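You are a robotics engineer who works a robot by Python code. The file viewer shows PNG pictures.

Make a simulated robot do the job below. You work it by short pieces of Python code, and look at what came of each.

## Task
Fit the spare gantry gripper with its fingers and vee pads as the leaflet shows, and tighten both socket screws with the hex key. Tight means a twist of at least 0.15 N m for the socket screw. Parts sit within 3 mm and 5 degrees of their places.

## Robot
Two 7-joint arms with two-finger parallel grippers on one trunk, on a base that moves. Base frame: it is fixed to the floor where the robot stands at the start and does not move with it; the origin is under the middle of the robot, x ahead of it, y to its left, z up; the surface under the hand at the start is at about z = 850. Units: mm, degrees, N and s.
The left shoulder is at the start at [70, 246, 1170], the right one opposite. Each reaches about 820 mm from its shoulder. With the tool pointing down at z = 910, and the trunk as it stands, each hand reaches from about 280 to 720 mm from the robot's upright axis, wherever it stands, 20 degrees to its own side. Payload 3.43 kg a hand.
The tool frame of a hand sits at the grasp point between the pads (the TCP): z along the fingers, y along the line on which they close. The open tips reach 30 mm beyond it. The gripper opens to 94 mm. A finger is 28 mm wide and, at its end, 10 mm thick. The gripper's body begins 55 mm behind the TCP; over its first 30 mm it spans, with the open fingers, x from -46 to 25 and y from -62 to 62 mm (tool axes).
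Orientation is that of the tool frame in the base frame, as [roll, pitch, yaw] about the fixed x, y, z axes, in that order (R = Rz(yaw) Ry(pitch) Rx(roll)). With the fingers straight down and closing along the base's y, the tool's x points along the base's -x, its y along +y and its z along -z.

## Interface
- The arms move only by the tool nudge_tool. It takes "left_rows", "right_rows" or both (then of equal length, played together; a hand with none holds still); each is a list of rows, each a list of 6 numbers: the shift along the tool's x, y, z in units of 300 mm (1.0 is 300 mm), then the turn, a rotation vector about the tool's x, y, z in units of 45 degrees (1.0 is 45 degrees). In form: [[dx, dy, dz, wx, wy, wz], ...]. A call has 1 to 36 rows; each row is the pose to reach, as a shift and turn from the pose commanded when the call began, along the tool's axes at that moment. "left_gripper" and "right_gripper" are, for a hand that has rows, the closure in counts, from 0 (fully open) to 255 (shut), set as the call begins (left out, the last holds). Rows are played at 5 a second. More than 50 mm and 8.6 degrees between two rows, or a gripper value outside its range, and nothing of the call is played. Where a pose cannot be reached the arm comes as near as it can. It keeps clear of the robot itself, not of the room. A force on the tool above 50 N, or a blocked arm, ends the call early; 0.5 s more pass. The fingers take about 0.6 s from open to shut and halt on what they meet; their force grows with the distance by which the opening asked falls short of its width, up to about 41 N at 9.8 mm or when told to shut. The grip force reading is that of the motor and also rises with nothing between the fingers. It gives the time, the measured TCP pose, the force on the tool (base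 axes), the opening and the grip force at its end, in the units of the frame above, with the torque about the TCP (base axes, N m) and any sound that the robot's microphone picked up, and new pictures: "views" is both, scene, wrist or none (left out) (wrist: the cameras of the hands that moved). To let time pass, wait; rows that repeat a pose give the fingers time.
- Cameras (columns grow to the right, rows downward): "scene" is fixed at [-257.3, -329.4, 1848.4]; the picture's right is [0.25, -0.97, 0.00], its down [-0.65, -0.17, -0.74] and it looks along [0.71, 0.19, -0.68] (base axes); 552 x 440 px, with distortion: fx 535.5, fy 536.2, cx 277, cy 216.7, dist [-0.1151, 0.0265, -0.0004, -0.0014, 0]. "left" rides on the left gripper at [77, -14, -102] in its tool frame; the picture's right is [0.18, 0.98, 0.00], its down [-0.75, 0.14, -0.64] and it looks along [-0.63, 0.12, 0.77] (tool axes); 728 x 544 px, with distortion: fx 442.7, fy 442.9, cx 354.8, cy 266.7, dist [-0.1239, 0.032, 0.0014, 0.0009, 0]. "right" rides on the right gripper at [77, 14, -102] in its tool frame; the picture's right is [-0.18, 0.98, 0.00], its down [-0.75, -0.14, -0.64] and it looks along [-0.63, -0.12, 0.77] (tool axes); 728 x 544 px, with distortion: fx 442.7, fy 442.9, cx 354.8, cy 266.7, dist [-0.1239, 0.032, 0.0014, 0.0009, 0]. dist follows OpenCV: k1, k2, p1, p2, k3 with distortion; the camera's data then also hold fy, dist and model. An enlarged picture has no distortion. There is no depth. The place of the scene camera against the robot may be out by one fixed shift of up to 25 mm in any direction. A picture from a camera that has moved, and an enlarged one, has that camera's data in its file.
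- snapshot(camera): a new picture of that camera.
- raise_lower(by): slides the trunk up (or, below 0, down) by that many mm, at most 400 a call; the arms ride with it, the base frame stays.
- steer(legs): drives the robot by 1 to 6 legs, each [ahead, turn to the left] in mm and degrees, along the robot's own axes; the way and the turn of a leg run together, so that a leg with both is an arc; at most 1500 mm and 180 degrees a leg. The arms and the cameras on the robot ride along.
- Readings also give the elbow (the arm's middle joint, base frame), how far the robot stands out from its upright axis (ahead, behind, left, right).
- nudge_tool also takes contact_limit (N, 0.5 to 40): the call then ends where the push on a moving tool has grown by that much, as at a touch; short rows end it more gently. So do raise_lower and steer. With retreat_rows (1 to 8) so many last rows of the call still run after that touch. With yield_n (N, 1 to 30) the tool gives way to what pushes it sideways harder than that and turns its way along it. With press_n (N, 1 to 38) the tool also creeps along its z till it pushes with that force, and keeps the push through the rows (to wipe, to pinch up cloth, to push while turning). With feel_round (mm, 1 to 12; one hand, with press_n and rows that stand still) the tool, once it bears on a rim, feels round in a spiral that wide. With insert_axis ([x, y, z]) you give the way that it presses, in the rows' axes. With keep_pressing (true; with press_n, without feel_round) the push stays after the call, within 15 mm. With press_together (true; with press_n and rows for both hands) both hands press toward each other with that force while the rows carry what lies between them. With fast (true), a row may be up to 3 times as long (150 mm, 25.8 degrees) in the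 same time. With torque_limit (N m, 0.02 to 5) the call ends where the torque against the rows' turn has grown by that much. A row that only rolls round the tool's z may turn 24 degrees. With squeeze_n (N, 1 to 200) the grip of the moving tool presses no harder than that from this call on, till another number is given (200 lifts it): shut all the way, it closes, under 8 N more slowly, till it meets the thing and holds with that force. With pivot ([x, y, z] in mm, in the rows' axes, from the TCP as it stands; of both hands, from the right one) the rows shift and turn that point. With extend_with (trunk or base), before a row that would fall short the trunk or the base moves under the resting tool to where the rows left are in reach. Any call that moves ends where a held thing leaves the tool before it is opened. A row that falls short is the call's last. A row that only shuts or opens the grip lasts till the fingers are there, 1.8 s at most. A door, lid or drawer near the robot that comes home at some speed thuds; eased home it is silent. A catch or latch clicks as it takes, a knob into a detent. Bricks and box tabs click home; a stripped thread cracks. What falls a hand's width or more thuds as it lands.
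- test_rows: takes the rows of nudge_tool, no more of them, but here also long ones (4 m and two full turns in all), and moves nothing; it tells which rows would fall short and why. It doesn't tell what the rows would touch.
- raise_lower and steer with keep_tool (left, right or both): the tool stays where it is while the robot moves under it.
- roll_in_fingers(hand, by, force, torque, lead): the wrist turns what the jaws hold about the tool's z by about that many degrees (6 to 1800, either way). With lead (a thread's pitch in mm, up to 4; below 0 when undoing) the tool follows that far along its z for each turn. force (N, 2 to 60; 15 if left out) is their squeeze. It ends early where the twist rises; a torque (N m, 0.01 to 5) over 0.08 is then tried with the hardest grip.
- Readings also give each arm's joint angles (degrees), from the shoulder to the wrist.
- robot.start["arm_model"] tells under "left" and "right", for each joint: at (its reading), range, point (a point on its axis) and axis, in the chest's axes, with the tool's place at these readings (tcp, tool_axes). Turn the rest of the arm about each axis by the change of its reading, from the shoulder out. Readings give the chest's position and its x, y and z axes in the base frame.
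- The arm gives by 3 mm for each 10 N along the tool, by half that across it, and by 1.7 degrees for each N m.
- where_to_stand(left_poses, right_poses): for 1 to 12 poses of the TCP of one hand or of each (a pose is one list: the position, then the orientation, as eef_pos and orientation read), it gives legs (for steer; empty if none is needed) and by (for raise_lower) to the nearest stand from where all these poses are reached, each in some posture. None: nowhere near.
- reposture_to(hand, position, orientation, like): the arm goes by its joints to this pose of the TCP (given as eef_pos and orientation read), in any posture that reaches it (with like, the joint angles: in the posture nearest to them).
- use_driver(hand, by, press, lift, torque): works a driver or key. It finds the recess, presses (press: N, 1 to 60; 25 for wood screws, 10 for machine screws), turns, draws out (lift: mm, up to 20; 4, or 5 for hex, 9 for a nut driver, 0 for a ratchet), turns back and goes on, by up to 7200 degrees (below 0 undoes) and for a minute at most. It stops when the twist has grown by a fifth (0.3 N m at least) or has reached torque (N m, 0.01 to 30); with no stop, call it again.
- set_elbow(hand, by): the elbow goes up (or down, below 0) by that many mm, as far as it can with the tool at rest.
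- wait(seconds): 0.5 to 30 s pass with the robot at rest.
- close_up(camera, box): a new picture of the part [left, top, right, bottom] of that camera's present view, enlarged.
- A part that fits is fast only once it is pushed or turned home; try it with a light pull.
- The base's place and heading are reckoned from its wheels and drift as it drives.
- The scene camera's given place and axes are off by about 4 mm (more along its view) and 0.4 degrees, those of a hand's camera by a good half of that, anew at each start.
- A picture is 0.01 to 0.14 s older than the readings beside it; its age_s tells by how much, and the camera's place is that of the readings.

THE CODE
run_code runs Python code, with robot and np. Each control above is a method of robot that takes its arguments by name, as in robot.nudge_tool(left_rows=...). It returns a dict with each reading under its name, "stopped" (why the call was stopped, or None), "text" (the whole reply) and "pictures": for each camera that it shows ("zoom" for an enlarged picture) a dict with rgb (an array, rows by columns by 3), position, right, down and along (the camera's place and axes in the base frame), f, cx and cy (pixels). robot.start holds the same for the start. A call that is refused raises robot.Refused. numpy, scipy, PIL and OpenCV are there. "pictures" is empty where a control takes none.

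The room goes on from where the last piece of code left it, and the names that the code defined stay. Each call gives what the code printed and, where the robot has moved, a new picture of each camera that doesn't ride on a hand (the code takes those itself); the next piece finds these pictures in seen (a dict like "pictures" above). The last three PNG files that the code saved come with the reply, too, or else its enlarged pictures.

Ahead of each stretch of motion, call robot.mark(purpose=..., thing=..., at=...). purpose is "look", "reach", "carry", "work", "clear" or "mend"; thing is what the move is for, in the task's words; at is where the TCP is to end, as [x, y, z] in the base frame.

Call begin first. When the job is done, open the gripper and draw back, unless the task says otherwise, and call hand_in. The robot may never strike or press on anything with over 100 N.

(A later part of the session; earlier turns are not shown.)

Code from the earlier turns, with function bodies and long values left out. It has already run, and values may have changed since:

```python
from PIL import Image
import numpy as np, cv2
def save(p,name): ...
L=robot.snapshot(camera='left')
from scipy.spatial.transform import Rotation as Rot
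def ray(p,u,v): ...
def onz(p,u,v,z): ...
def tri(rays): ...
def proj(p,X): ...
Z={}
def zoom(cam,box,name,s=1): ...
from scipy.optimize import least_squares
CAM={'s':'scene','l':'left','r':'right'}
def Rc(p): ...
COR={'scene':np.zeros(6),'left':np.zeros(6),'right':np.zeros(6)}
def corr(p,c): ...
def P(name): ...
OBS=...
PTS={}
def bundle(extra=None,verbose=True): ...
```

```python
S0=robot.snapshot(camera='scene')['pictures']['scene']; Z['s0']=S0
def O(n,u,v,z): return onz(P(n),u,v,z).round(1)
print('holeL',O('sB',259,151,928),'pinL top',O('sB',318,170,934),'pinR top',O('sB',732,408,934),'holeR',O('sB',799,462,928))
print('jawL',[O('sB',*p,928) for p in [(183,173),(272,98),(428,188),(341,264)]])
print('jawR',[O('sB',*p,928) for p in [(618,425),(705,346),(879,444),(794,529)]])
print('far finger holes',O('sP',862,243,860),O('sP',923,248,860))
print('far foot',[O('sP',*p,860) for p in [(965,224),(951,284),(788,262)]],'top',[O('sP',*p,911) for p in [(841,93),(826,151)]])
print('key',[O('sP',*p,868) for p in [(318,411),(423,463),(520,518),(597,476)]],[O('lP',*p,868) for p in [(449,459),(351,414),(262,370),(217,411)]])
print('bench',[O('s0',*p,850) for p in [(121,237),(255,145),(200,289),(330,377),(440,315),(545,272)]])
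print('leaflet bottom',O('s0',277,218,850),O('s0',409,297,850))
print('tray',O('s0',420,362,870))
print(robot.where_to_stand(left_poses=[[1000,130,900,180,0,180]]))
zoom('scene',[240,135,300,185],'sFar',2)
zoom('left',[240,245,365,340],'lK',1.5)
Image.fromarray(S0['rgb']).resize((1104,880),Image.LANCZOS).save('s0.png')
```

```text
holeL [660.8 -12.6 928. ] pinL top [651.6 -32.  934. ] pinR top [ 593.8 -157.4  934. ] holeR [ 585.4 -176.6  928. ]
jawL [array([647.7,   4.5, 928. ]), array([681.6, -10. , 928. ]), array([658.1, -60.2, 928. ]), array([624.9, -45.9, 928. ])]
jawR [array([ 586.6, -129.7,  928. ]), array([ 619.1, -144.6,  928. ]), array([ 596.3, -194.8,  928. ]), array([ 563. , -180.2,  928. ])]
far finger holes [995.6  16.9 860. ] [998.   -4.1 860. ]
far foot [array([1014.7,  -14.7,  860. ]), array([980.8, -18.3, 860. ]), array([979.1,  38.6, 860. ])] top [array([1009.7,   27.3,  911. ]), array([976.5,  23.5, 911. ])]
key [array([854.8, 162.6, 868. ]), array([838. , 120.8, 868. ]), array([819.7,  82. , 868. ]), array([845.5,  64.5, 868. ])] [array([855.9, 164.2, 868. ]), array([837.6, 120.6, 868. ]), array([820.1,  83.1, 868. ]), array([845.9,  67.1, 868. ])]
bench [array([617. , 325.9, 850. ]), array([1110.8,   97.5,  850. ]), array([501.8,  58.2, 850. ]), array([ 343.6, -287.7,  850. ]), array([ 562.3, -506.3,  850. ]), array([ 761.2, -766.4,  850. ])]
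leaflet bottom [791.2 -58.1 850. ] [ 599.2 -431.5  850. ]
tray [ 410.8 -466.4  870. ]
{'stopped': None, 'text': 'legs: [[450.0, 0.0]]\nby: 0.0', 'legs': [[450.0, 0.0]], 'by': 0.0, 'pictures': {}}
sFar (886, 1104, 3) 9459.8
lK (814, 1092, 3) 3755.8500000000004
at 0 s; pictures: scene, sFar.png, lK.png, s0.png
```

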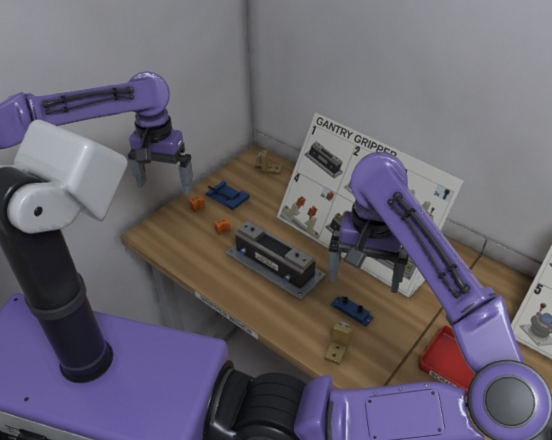

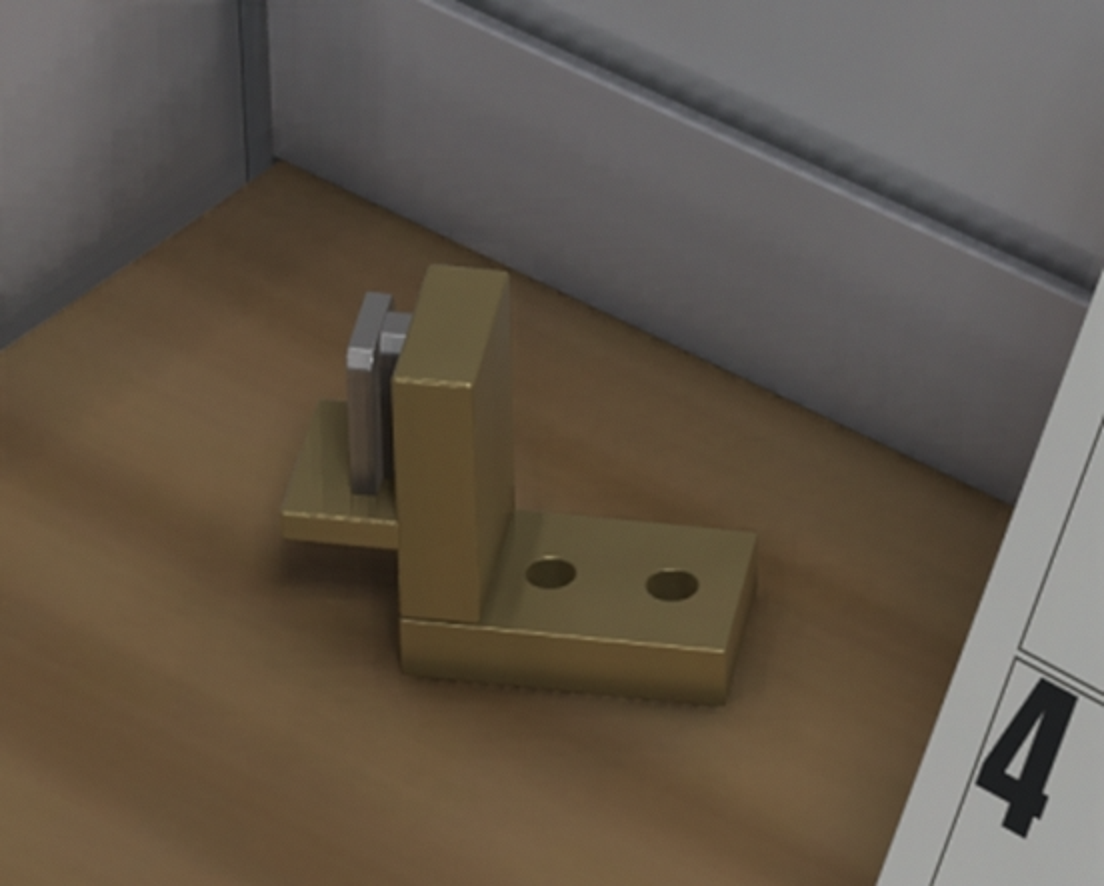

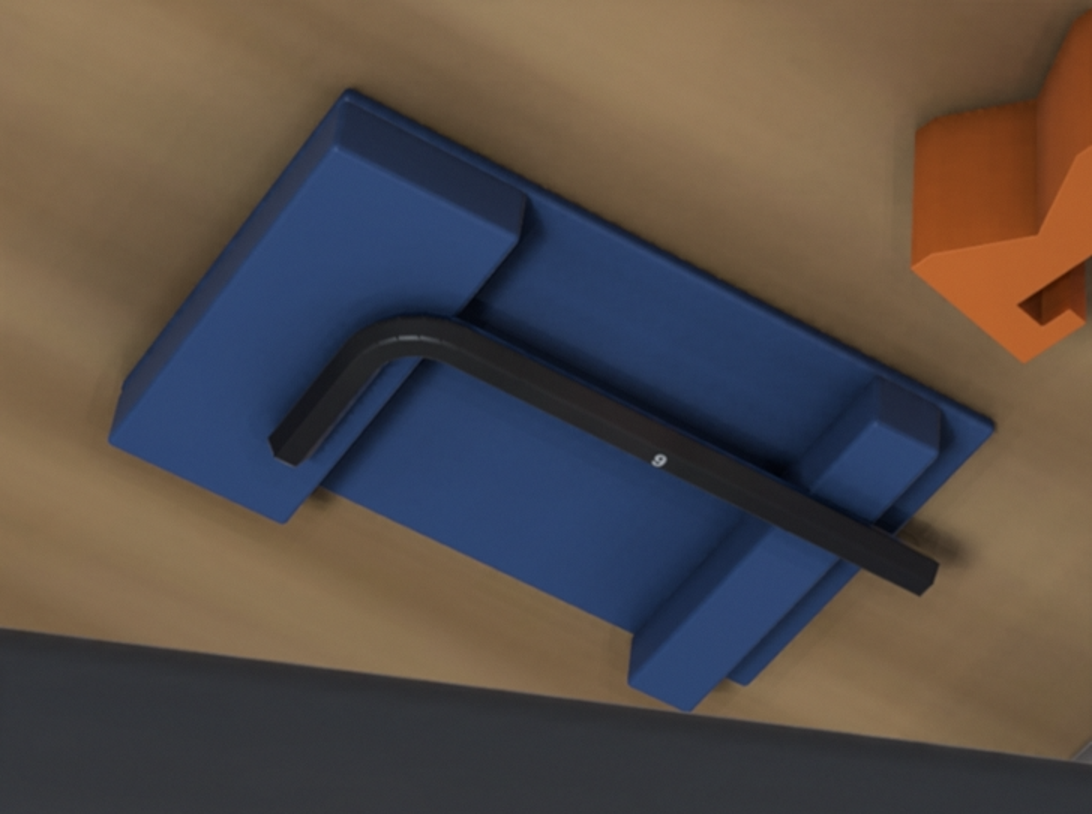

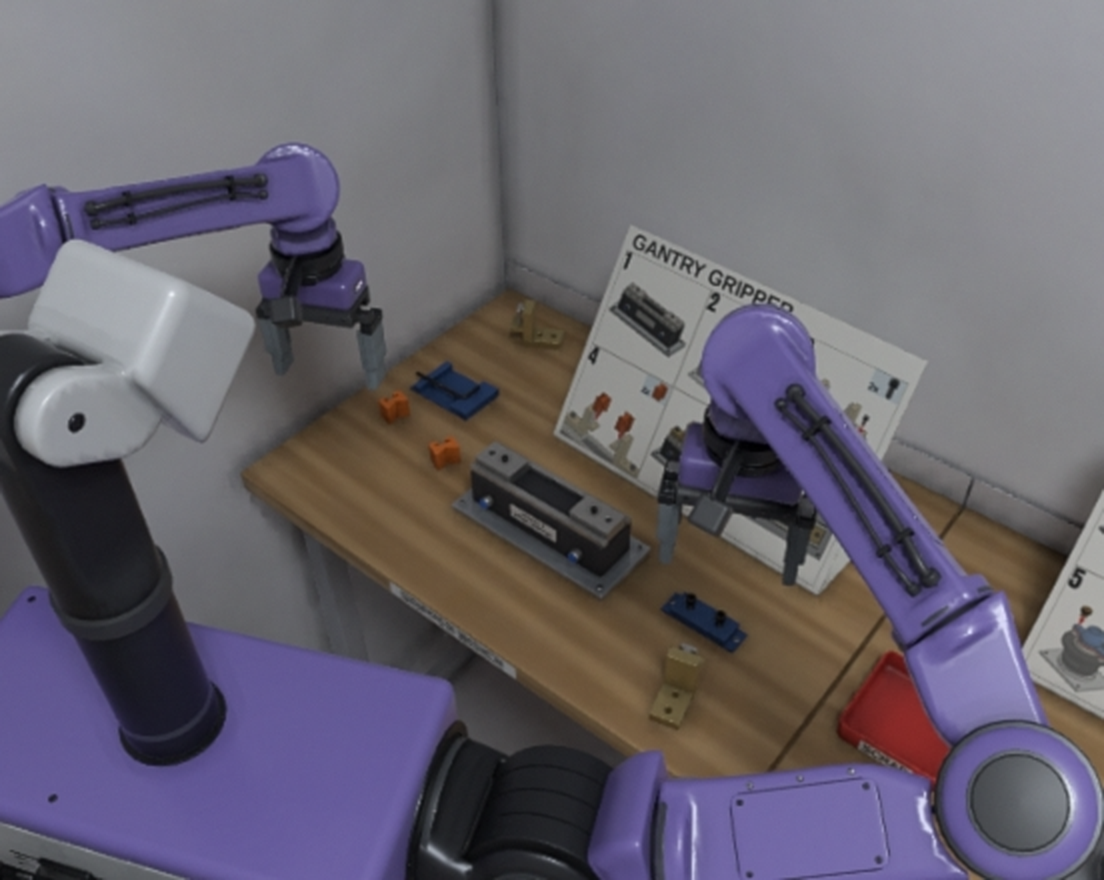

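```python
ST=dict(robot.start)
def upd(r):
    for k,v in r.items():
        if k not in('pictures','text'): ST[k]=v
    return r
def pose(h): return np.array(ST[h+'_eef_pos'],float),Rot.from_euler('xyz',ST[h+'_orientation'],degrees=True).as_matrix()
def Rdown(a):  # tool down, hand camera looks toward heading a (deg)
    return Rot.from_euler('z',a,degrees=True).as_matrix()@np.diag([-1.,1,-1])
def eul(R): return Rot.from_matrix(R).as_euler('xyz',degrees=True)
def row(p0,R0,p,R): return list(R0.T@(np.array(p)-p0)/300)+list(np.degrees(Rot.from_matrix(R0.T@R).as_rotvec())/45)
def test(h,poses):
    p0,R0=pose(h); r=robot.test_rows(**{h+'_rows':[row(p0,R0,p,R) for p,R in poses]}); return r
print('chest corner',O('s0',225,341,1260),O('s0',225,341,1230))
for z in (830,):
    r=test('right',[([x,-20,z],Rdown(0)) for x in (400,350,300,260,220,180,140,100)]); print(r)
zoom('scene',[130,250,300,385],'sU',2)
```

```text
chest corner [ 114.6 -165.2 1260. ] [ 133.7 -156.6 1230. ]
{'stopped': None, 'text': "right hand would fall short: row 7, 8 (row 7: the arm would meet the robot's body; short by 41.0 mm and 0.0 degrees; no clear posture reaches the last pose from here; it does with the base -100.0 mm ahead and 0.0 to the left; it does with the tool turned by [0.0, 30.0, 0.0] degrees about the base axes; with extend_with the robot looks for a place from which the rows are in reach)", 'right hand would fall short': "row 7, 8 (row 7: the arm would meet the robot's body; short by 41.0 mm and 0.0 degrees; no clear posture reaches the last pose from here; it does with the base -100.0 mm ahead and 0.0 to the left; it does with the tool turned by [0.0, 30.0, 0.0] degrees about the base axes; with extend_with the robot looks for a place from which the rows are in reach)", 'pictures': {}}
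sU (886, 1104, 3) 3413.8
at 0 s; pictures: scene, sU.png
```

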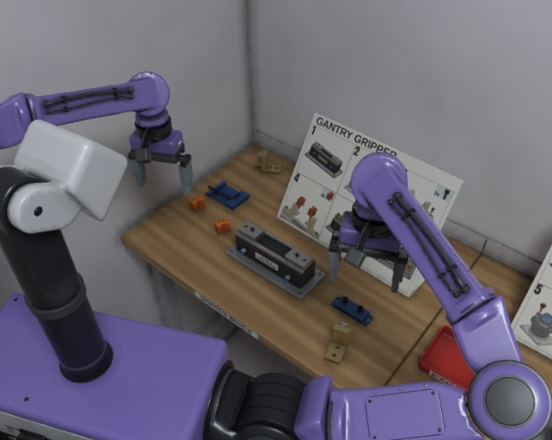

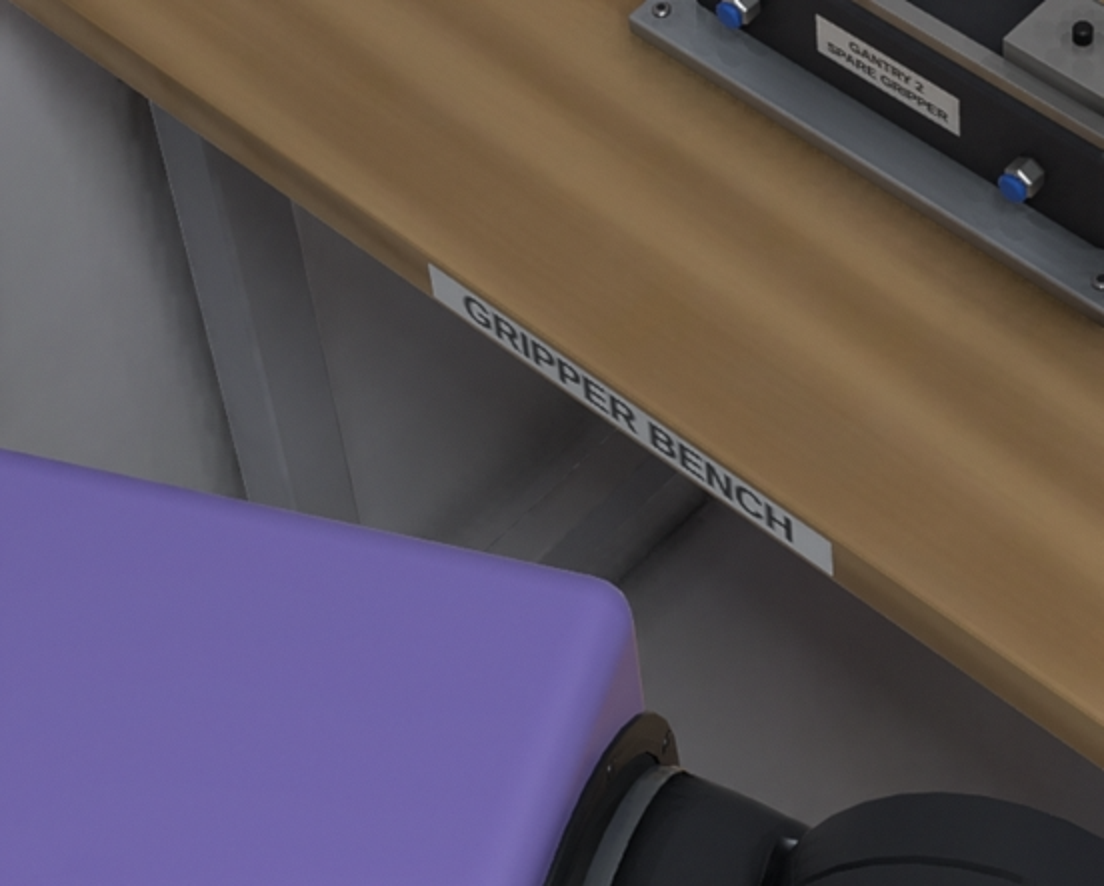

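```python
def Ry(a): return Rot.from_euler('y',a,degrees=True).as_matrix()
def Rx(a): return Rot.from_euler('x',a,degrees=True).as_matrix()
def Rz(a): return Rot.from_euler('z',a,degrees=True).as_matrix()
for z,t in ((830,40),(700,30),(600,10),(500,0),(430,0)):
    R=Ry(t)@Rdown(90)
    xs=[260,220,200,180,160,140,120,100,80,60,40,20,0,-30]
    r=test('right',[([380,-200,max(z,800)],Rdown(90)),([280,-150,z],R)]+[([x,-80 if z<650 else -20,z],R) for x in xs]); print(z,r['text'][:330])
```

```text
830 right hand would fall short: row 13, 14, 15, 16 (row 13: the arm would meet the robot's body; short by 12.0 mm and 0.0 degrees; no clear posture reaches the last pose from here; it does with the base -100.0 mm ahead and 0.0 to the left; with extend_with the robot looks for a place from which the rows are in reach)
700 right hand would fall short: row 15, 16 (row 15: the arm would meet the robot's body; short by 10.0 mm and 0.0 degrees; no clear posture reaches the last pose from here; it does with the base -100.0 mm ahead and 0.0 to the left; with extend_with the robot looks for a place from which the rows are in reach)
600 right hand would fall short: row 15, 16 (row 15: the arm would meet the robot's body; short by 6.0 mm and 0.0 degrees; no clear posture reaches the last pose from here; it does with the base -100.0 mm ahead and 0.0 to the left; with extend_with the robot looks for a place from which the rows are in reach)
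500 right hand would fall short: row 15, 16 (row 15: the arm would meet the robot's body; short by 8.0 mm and 0.0 degrees; no clear posture reaches the last pose from here; it does with the base -100.0 mm ahead and 0.0 to the left; with extend_with the robot looks for a place from which the rows are in reach)
430 right hand would fall short: row 15, 16 (row 15: the arm would meet the robot's body; short by 6.0 mm and 0.0 degrees; no clear posture reaches the last pose from here; it does with the base -100.0 mm ahead and 0.0 to the left; with extend_with the robot looks for a place from which the rows are in reach)
at 0 s; pictures: scene
```

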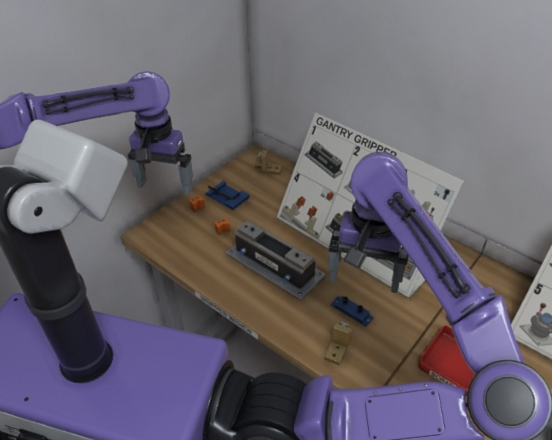

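```python
TH=np.radians(-24.8); nvec=np.array([np.cos(TH),np.sin(TH),0]); uvec=np.array([-np.sin(TH),np.cos(TH),0])
def nu(X): X=np.array(X); return np.array([X@nvec,X@uvec,X[2]]).round(1)
def onplane(p,u,v,N,c):
    o,d=ray(p,u,v); return o+d*(c-o@N)/(d@N)
bl=onz(P('s0'),277.5,217.5,850); br=onz(P('s0'),409,297,850); e=(br-bl)/np.linalg.norm(br-bl)
print('leaflet TL',nu(onplane(P('s0'),315.5,113,e,bl@e)),'TR',nu(onplane(P('s0'),463,180,e,br@e)),nu(bl),nu(br))
for c in (440,460,480):
    print('leg',c,[nu(onplane(P('sU'),*p,nvec,c)) for p in [(150,100),(245,495),(200,135),(295,510),(293,203),(358,520)]])
print('wall corner', nu(onz(P('sP'),727,38,850)), [nu(onplane(P('sP'),*p,nvec,985)) for p in [(715,5),(715,40)]])
Z['l0']=L['pictures']['left']; Z['r0']=R_['pictures']['right'] if 'R_' in globals() else robot.snapshot(camera='right')['pictures']['right']
print('bench L', [nu(onz(P('l0'),*p,850)) for p in [(542,165),(367,333),(340,2)]])
print('seam',[nu(onz(P('r0'),*p,850)) for p in [(272,5),(230,360)]],[nu(onz(P('r0'),*p,850)) for p in [(480,3),(727,92)]])
zoom('left',[330,0,600,200],'lW')
zoom('right',[470,0,728,110],'rW')
```

```text
leaflet TL [ 892.8  272.2 1112.8] TR [ 867.1 -147.2 1119.5] [745.  279.3 850. ] [ 724.9 -140.4  850. ]
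leg 440 [array([440. , 465.6, 788. ]), array([440. , 465.8, 513.4]), array([440. , 434.5, 788.1]), array([440. , 427. , 535.6]), array([440. , 378.7, 786.1]), array([440. , 378.9, 570.2])]
leg 460 [array([460. , 498.5, 748.4]), array([460. , 498.7, 463.5]), array([460. , 466.2, 748.5]), array([460. , 458.4, 486.5]), array([460. , 408.3, 746.5]), array([460. , 408.5, 522.4])]
leg 480 [array([480. , 531.4, 708.8]), array([480. , 531.6, 413.5]), array([480. , 497.9, 708.9]), array([480. , 489.9, 437.4]), array([480. , 438. , 706.8]), array([480. , 438.1, 474.6])]
wall corner [970.9 559.2 850. ] [array([985. , 577.4, 849.2]), array([985. , 578.2, 833.3])]
bench L [array([424.5, 559.1, 850. ]), array([739.6, 563.5, 850. ]), array([422.5, 302.3, 850. ])]
seam [array([ 469.4, -217.8,  850. ]), array([ 962.2, -217.3,  850. ])] [array([423.4, -46.4, 850. ]), array([422.5, 224. , 850. ])]
lW (543, 728, 3) 1077.9
rW (543, 728, 3) 1072.7
at 0 s; pictures: lW.png, rW.png
```

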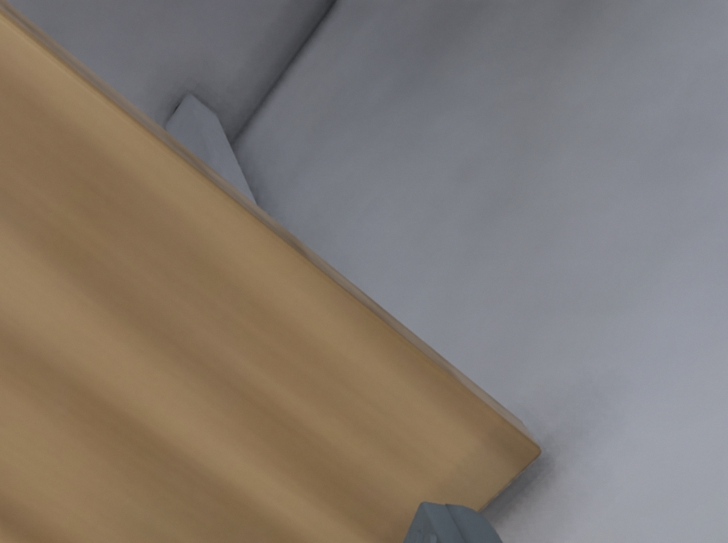

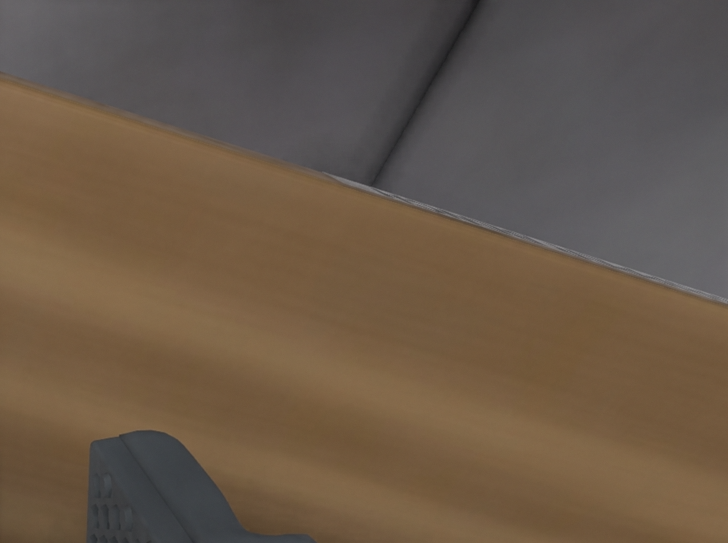

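```python
print('wall',[nu(onz(P('lW'),*p,0)) for p in [(334,0),(235,140)]],[nu(onz(P('rW'),*p,0)) for p in [(478,0),(372,185)]],'leg foot',[nu(onz(P('lW'),*p,0)) for p in [(190,95),(167,122),(215,116)]])
print('cam r',nu(P('r0')['position']))
AM=robot.start['arm_model']
def fk(h,q):
    m=AM[h]; pts=[np.array(p,float) for p in m['point']]; T=np.eye(4); out=[]
    for i in range(7):
        out.append((T@np.append(pts[i],1))[:3])
        a=np.array(m['axis'][i],float);a/=np.linalg.norm(a); R=Rot.from_rotvec(a*np.radians(q[i]-m['at'][i])).as_matrix()
        M=np.eye(4);M[:3,:3]=R;M[:3,3]=pts[i]-R@pts[i]; T=T@M
    return (T@np.append(m['tcp'],1))[:3],T[:3,:3]@np.array(m['tool_axes']).T,out
def ikpath(h,q0,poses,chest,head):
    q=np.array(q0,float);res=[];Rb=Rz(head);lo,hi=np.array(AM[h]['range']).T
    for p,R in poses:
        pc=Rb.T@(np.array(p)-chest);Rcx=Rb.T@R;qp=q.copy()
        def f(x):
            t,Rt,_=fk(h,x); return np.concatenate([t-pc,5*np.degrees(Rot.from_matrix(Rt@Rcx.T).as_rotvec()),0.02*(x-qp)])
        s=least_squares(f,np.clip(q,lo+2.01,hi-2.01),bounds=(lo+2,hi-2));q=s.x
        res.append((q.copy(),np.linalg.norm(s.fun[:6]),Rb@fk(h,q)[2][3]+chest))
    return res
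def B(n,u,z): return n*nvec+u*uvec+np.array([0,0,z])
def interp(keys,n=6):
    out=[]
    for (p0,a0),(p1,a1) in zip(keys,keys[1:]):
        for t in np.linspace(0,1,n+1)[1:]: out.append((np.array(p0)*(1-t)+np.array(p1)*t,Rdown(a0*(1-t)+a1*t)))
    return out
head=-30; ch=B(235,110,1170)
for name,a1,a2,dst in (('foot side, to R jaw',96.5,65.2,B(605,120,995)),('rail side, to L jaw',-83.5,65.2,B(605,230,995)),('rail side, to R jaw',-83.5,-114.8,B(605,120,995)),('foot side to L',96.5,-114.8,B(605,230,995))):
    keys=[(ch+Rz(head)@np.array([530,114,-11]),head),([993,31,1020],a1),([993,31,920],a1),([993,31,1020],a1),(B(700,400,1060),(a1+a2)/2),(dst,a2)]
    r=ikpath('left',ST['left_joint angles'],interp(keys),ch,head); print(name)
    for q,e,el in r[5::6]: print('  ',q.round(0),round(e,1),nu(el))
```

```text
wall [array([340.6, 574.9,   0. ]), array([492.3, 577.5,   0. ])] [array([310.9, 569.1,   0. ]), array([475.6, 570.5,   0. ])] leg foot [array([487.2, 511.7,   0. ]), array([520.7, 507.9,  -0. ]), array([487.1, 545.4,   0. ])]
cam r [ 394.1 -161.3 1268.9]
foot side, to R jaw
   [127.  15.  -5.  60.  17. -79. 136.] 0.0 [ 572.8  402.1 1316.4]
   [117.  15.  -4.  59.  14. -67. 132.] 0.0 [ 595.6  401.8 1268.6]
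   [127.  15.  -5.  60.  17. -79. 136.] 0.0 [ 572.8  402.1 1316.4]
   [167.  11.  -9. 116.   4. -59. 123.] 0.0 [ 423.   400.8 1439.8]
   [163. -13.  32. 121.  14. -44. 139.] 0.0 [ 423.8  261.1 1430. ]
rail side, to L jaw
   [120.  38.  38.  60. -26. -92. -19.] 0.0 [ 561.1  490.5 1269.2]
   [109.  37.  38.  59. -31. -79. -24.] 0.0 [ 576.6  487.1 1227.3]
   [120.  38.  38.  60. -26. -92. -19.] 0.0 [ 561.1  490.4 1269.3]
   [168.  41.   6. 116. -26. -75.  65.] 0.0 [ 418.3  528.2 1380.4]
   [166.   2.  19. 134.  -1. -40. 134.] 0.0 [ 423.4  341.6 1444.5]
rail side, to R jaw
   [120.  38.  38.  60. -26. -92. -19.] 0.0 [ 561.1  490.5 1269.2]
   [109.  37.  38.  59. -31. -79. -24.] 0.0 [ 576.6  487.1 1227.3]
   [120.  38.  38.  60. -26. -92. -19.] 0.0 [ 561.1  490.4 1269.3]
   [157.  64.  27. 116. -38. -97.  -4.] 0.0 [ 428.8  594.  1289.7]
   [134.  20.  54. 121. -40. -67.  12.] 0.0 [ 546.5  405.1 1352.6]
foot side to L
   [127.  15.  -5.  60.  17. -79. 136.] 0.0 [ 572.8  402.1 1316.4]
   [117.  15.  -4.  59.  14. -67. 132.] 0.0 [ 595.6  401.8 1268.6]
   [127.  15.  -5.  60.  17. -79. 136.] 0.0 [ 572.8  402.1 1316.4]
   [168.  41.   6. 116. -26. -75.  65.] 0.0 [ 418.3  528.2 1380.4]
   [143.  41.  41. 134. -46. -71.   4.] 0.0 [ 500.4  508.4 1340.9]
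at 0 s; pictures: none, as the robot has not moved
```

```python
robot.mark(purpose='reach',thing='finger',at=[747,-188,1159])
r=upd(robot.steer(legs=[[155,0],[85,-30]])); print(r['text'])
p=r['pictures']['scene']; print({k:v for k,v in p.items() if k!='rgb'})
```

```text
time: 3.3
left_eef_pos: [751.8, -178.6, 1159.6]
left_orientation: [-179.9, 0.0, 150.9]
left_wrist_force: [0.1, 0.4, -0.3]
left_torque: [0.02, 0.02, -0.01]
left_opening: 93.9
left_grip_force: 0.0
left_joint angles: [147.4, 10.9, 35.2, 81.6, 0.7, -92.1, 60.4]
left_elbow: [585.4, 108.5, 1397.4]
right_eef_pos: [393.5, -482.9, 1169.0]
right_orientation: [179.9, 0.0, 151.1]
right_wrist_force: [-0.7, -0.6, -0.1]
right_torque: [0.02, 0.02, 0.0]
right_opening: 94.1
right_grip_force: 0.1
right_joint angles: [169.6, 74.3, 39.2, 121.4, -12.8, -132.0, 90.3]
right_elbow: [75.8, -526.5, 1258.4]
trunk travel left (down, up): [-750.0, 90.0]
robot x, y, heading: [231.6, -19.7, -29.2]
stands out: [590.0, 272.0, 357.0, 595.0]
chest position: [232.5, -21.2, 1170.1]
chest axes: [[0.8743, -0.4853, -0.0002], [0.4853, 0.8743, 0.0007], [-0.0002, -0.0007, 1.0]]
{'position': array([-257.3, -329.4, 1848.4]), 'right': array([ 0.2524, -0.9676,  0.    ]), 'down': array([-0.6545, -0.1707, -0.7366]), 'along': array([ 0.7127,  0.1859, -0.6764]), 'f': 535.5, 'cx': 277.0, 'cy': 216.7, 'fy': 536.2, 'dist': array([-0.1151,  0.0265, -0.0004, -0.0014,  0.    ]), 'model': 'radial', 'age_s': 0.074}
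at 3 s; pictures: scene
```

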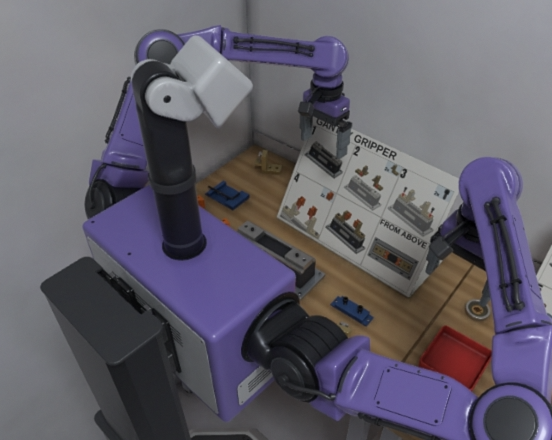

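```python
zoom('scene',[340,140,400,215],'sL2',2)
zoom('scene',[385,160,462,242],'sL3',2)
zoom('scene',[320,205,435,300],'sL5',2)
```

```text
sL2 (886, 1104, 3) 6277.8
sL3 (886, 1104, 3) 5699.4
sL5 (886, 1104, 3) 4933.4
at 3 s; pictures: sL2.png, sL3.png, sL5.png
```

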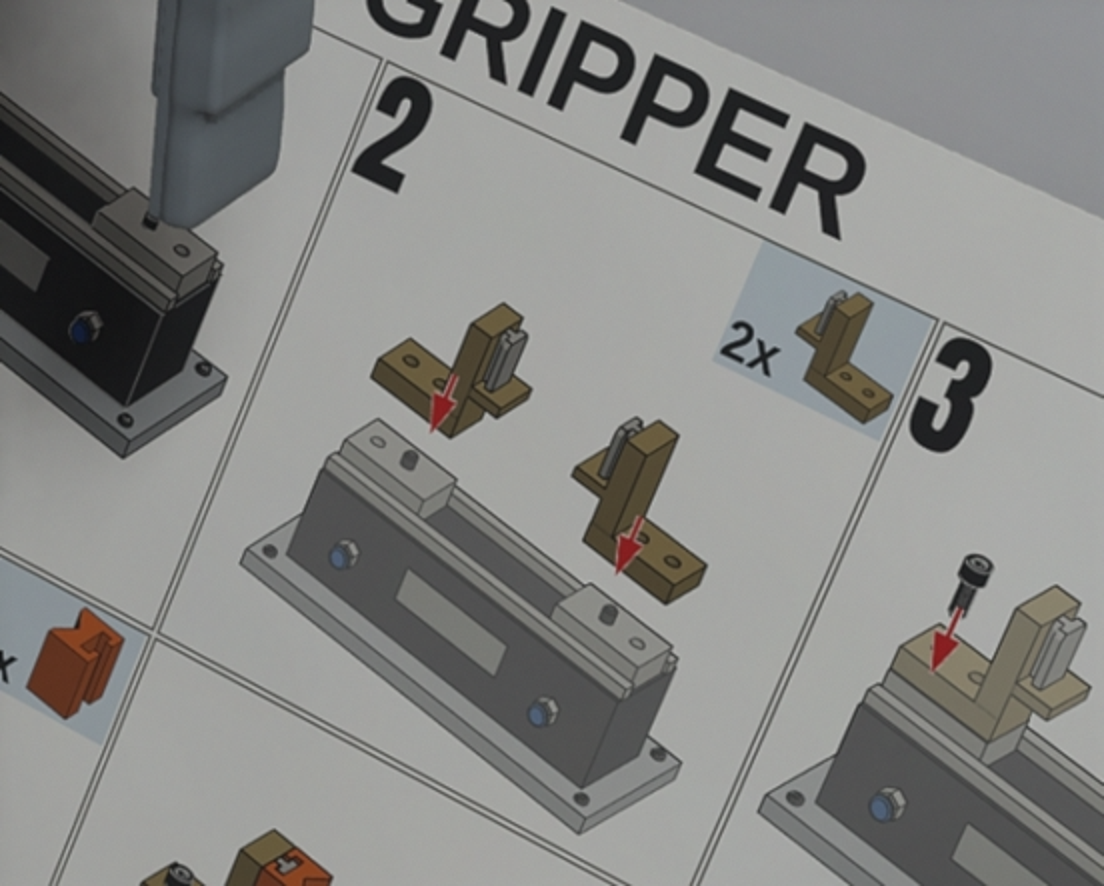

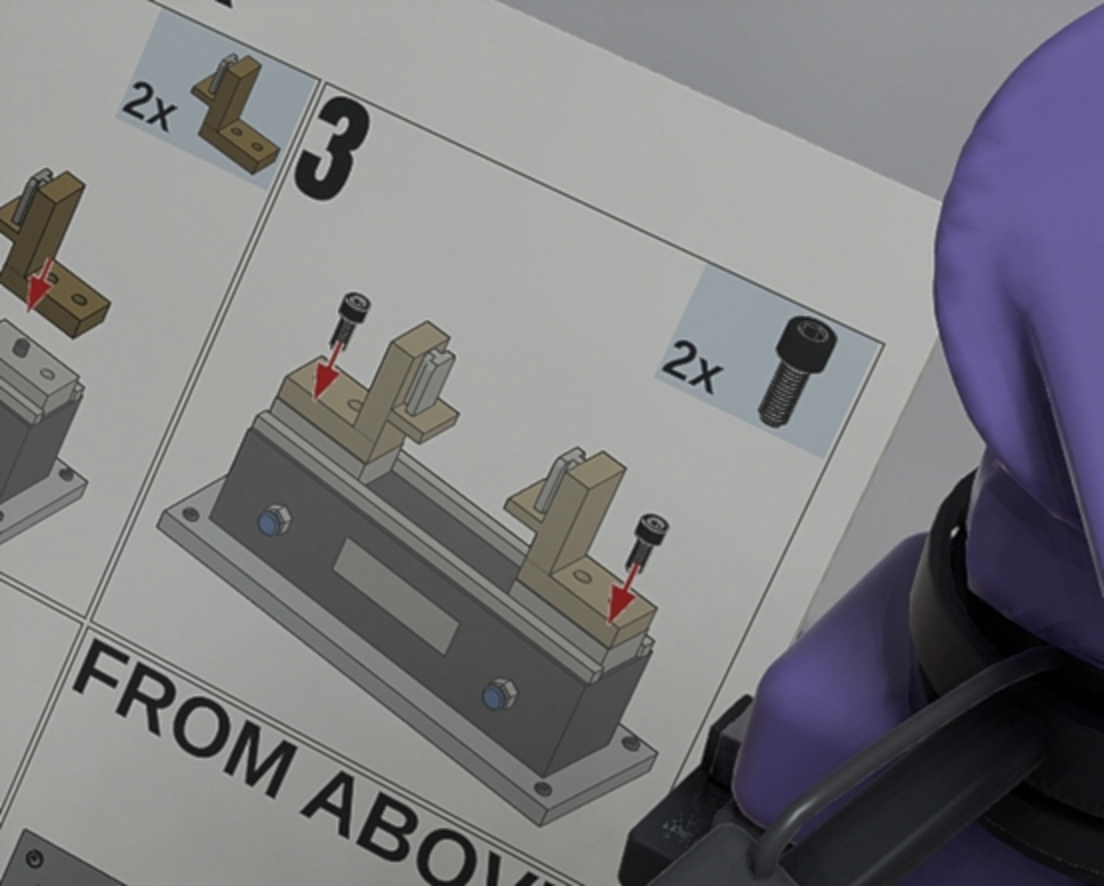

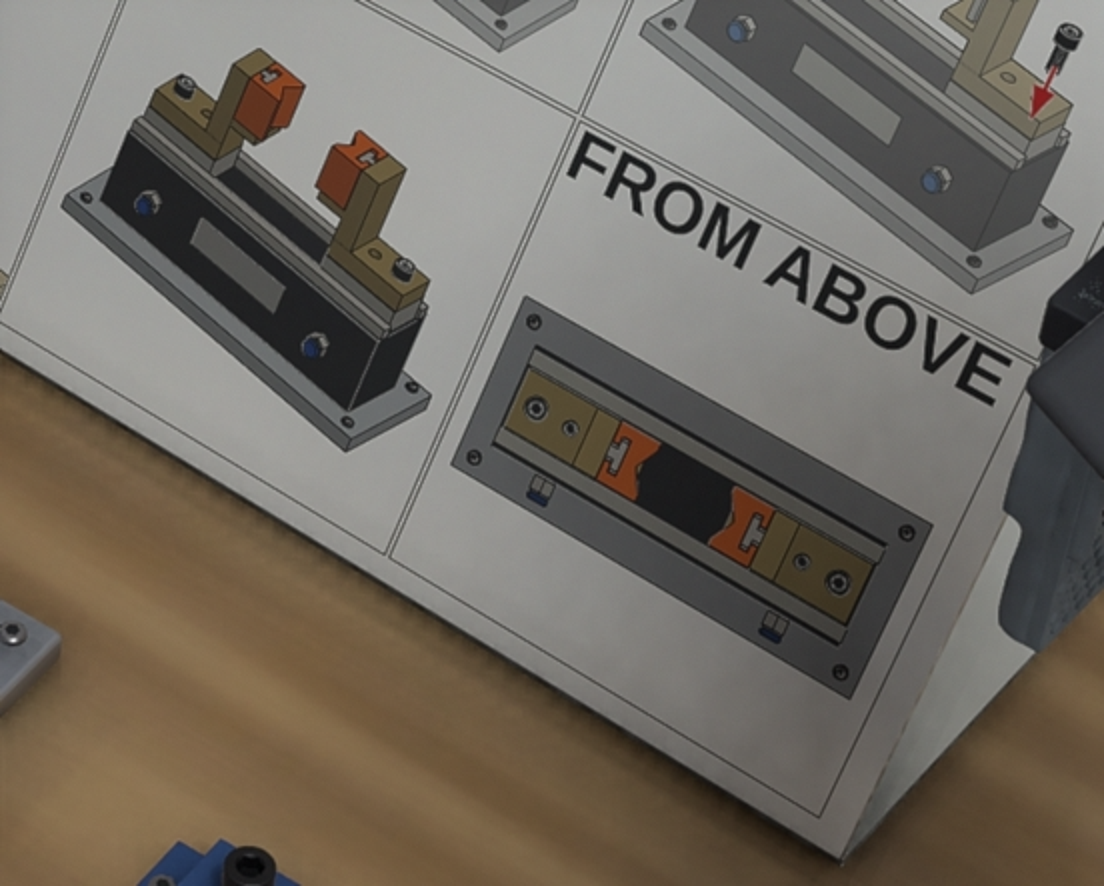

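```python
def snap(cam,name,s=1):
    z=robot.snapshot(camera=cam)['pictures'][cam]; Z[name]=z; im=Image.fromarray(z['rgb']); im.save(name+'.png'); return z
snap('left','l1');snap('right','r1')
for h,n in (('left','l1'),('right','r1')):
    p,R=pose(h); print(h,R.T@(Z[n]['position']-p),(R.T@Rc(Z[n])).round(4).tolist())
for h,n in (('left','l0'),('right','r0')):
    p=np.array(robot.start[h+'_eef_pos']);R=Rot.from_euler('xyz',robot.start[h+'_orientation'],degrees=True).as_matrix(); print(h,R.T@(Z[n]['position']-p),(R.T@Rc(Z[n])).round(4).tolist())
```

```text
left [  78.5354039   -15.96848832 -103.7722878 ] [[0.1851, -0.7538, -0.6305], [0.9827, 0.1413, 0.1196], [-0.001, -0.6418, 0.7669]]
right [  74.64831418   16.42198583 -100.17149081] [[-0.185, -0.7525, -0.6321], [0.9827, -0.1401, -0.1208], [0.0023, -0.6435, 0.7654]]
left [  77.50571324  -14.82543747 -103.21376274] [[0.1812, -0.7542, -0.6312], [0.9834, 0.1375, 0.118], [-0.0023, -0.6421, 0.7666]]
right [  75.47579948   13.93175127 -101.4       ] [[-0.1853, -0.752, -0.6325], [0.9827, -0.1417, -0.1194], [0.0002, -0.6437, 0.7653]]
at 3 s; pictures: l1.png, r1.png
```

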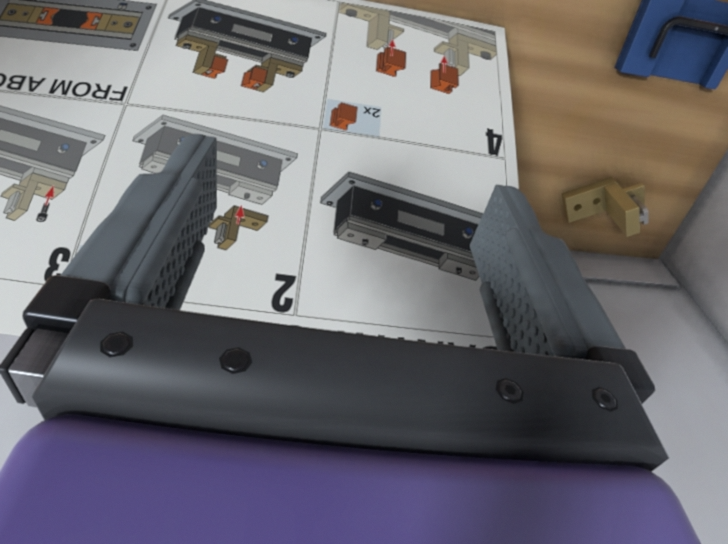

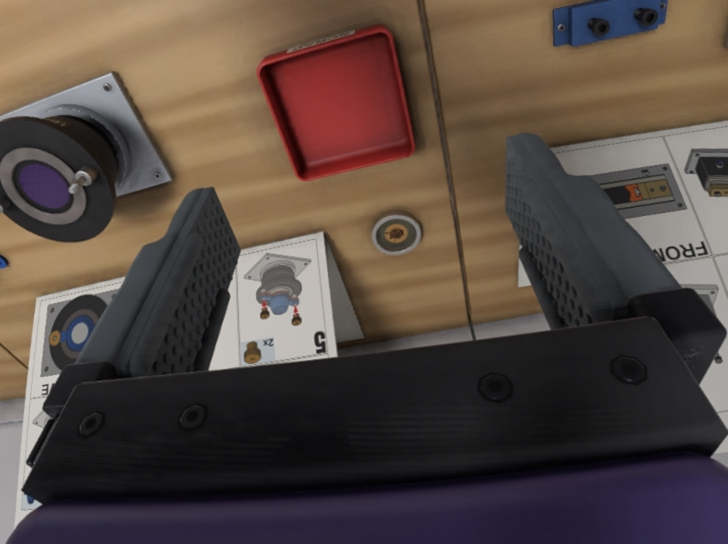

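```python
def chestT(s): return np.array(s['chest position']),np.array(s['chest axes']).T
for n,s,h in (('l0',robot.start,'left'),('l1',ST,'left'),('r0',robot.start,'right'),('r1',ST,'right')):
    c,A=chestT(s); t,Rt,_=fk(h,s[h+'_joint angles'])
    print(n,(A.T@(Z[n]['position']-c)).round(1),'eef',(A.T@(np.array(s[h+'_eef_pos'])-c)).round(1),'fk',t.round(1))
zoom('left',[550,160,670,250],'lF1',1.5)
zoom('left',[605,0,728,100],'lK1',1.5)
zoom('right',[540,0,690,70],'rS1',1.5)
```

```text
l0 [452.8 100.4  92.4] eef [530.1 115.  -11. ] fk [530.4 114.6  -9.6]
l1 [451.8  98.8  93.3] eef [530.4 114.4 -10.5] fk [530.1 114.   -9.8]
r0 [ 288.9 -310.9  100.5] eef [ 364.4 -324.7   -0.9] fk [ 365.1 -324.8   -0.4]
r1 [ 290.1 -309.4   99.4] eef [ 364.8 -325.5   -0.8] fk [ 365.1 -324.7   -0.8]
lF1 (814, 1092, 3) 3516.8999999999996
lK1 (814, 1092, 3) 2919.8999999999996
rS1 (814, 1092, 3) 2709.8999999999996
at 3 s; pictures: lF1.png, lK1.png, rS1.png
```

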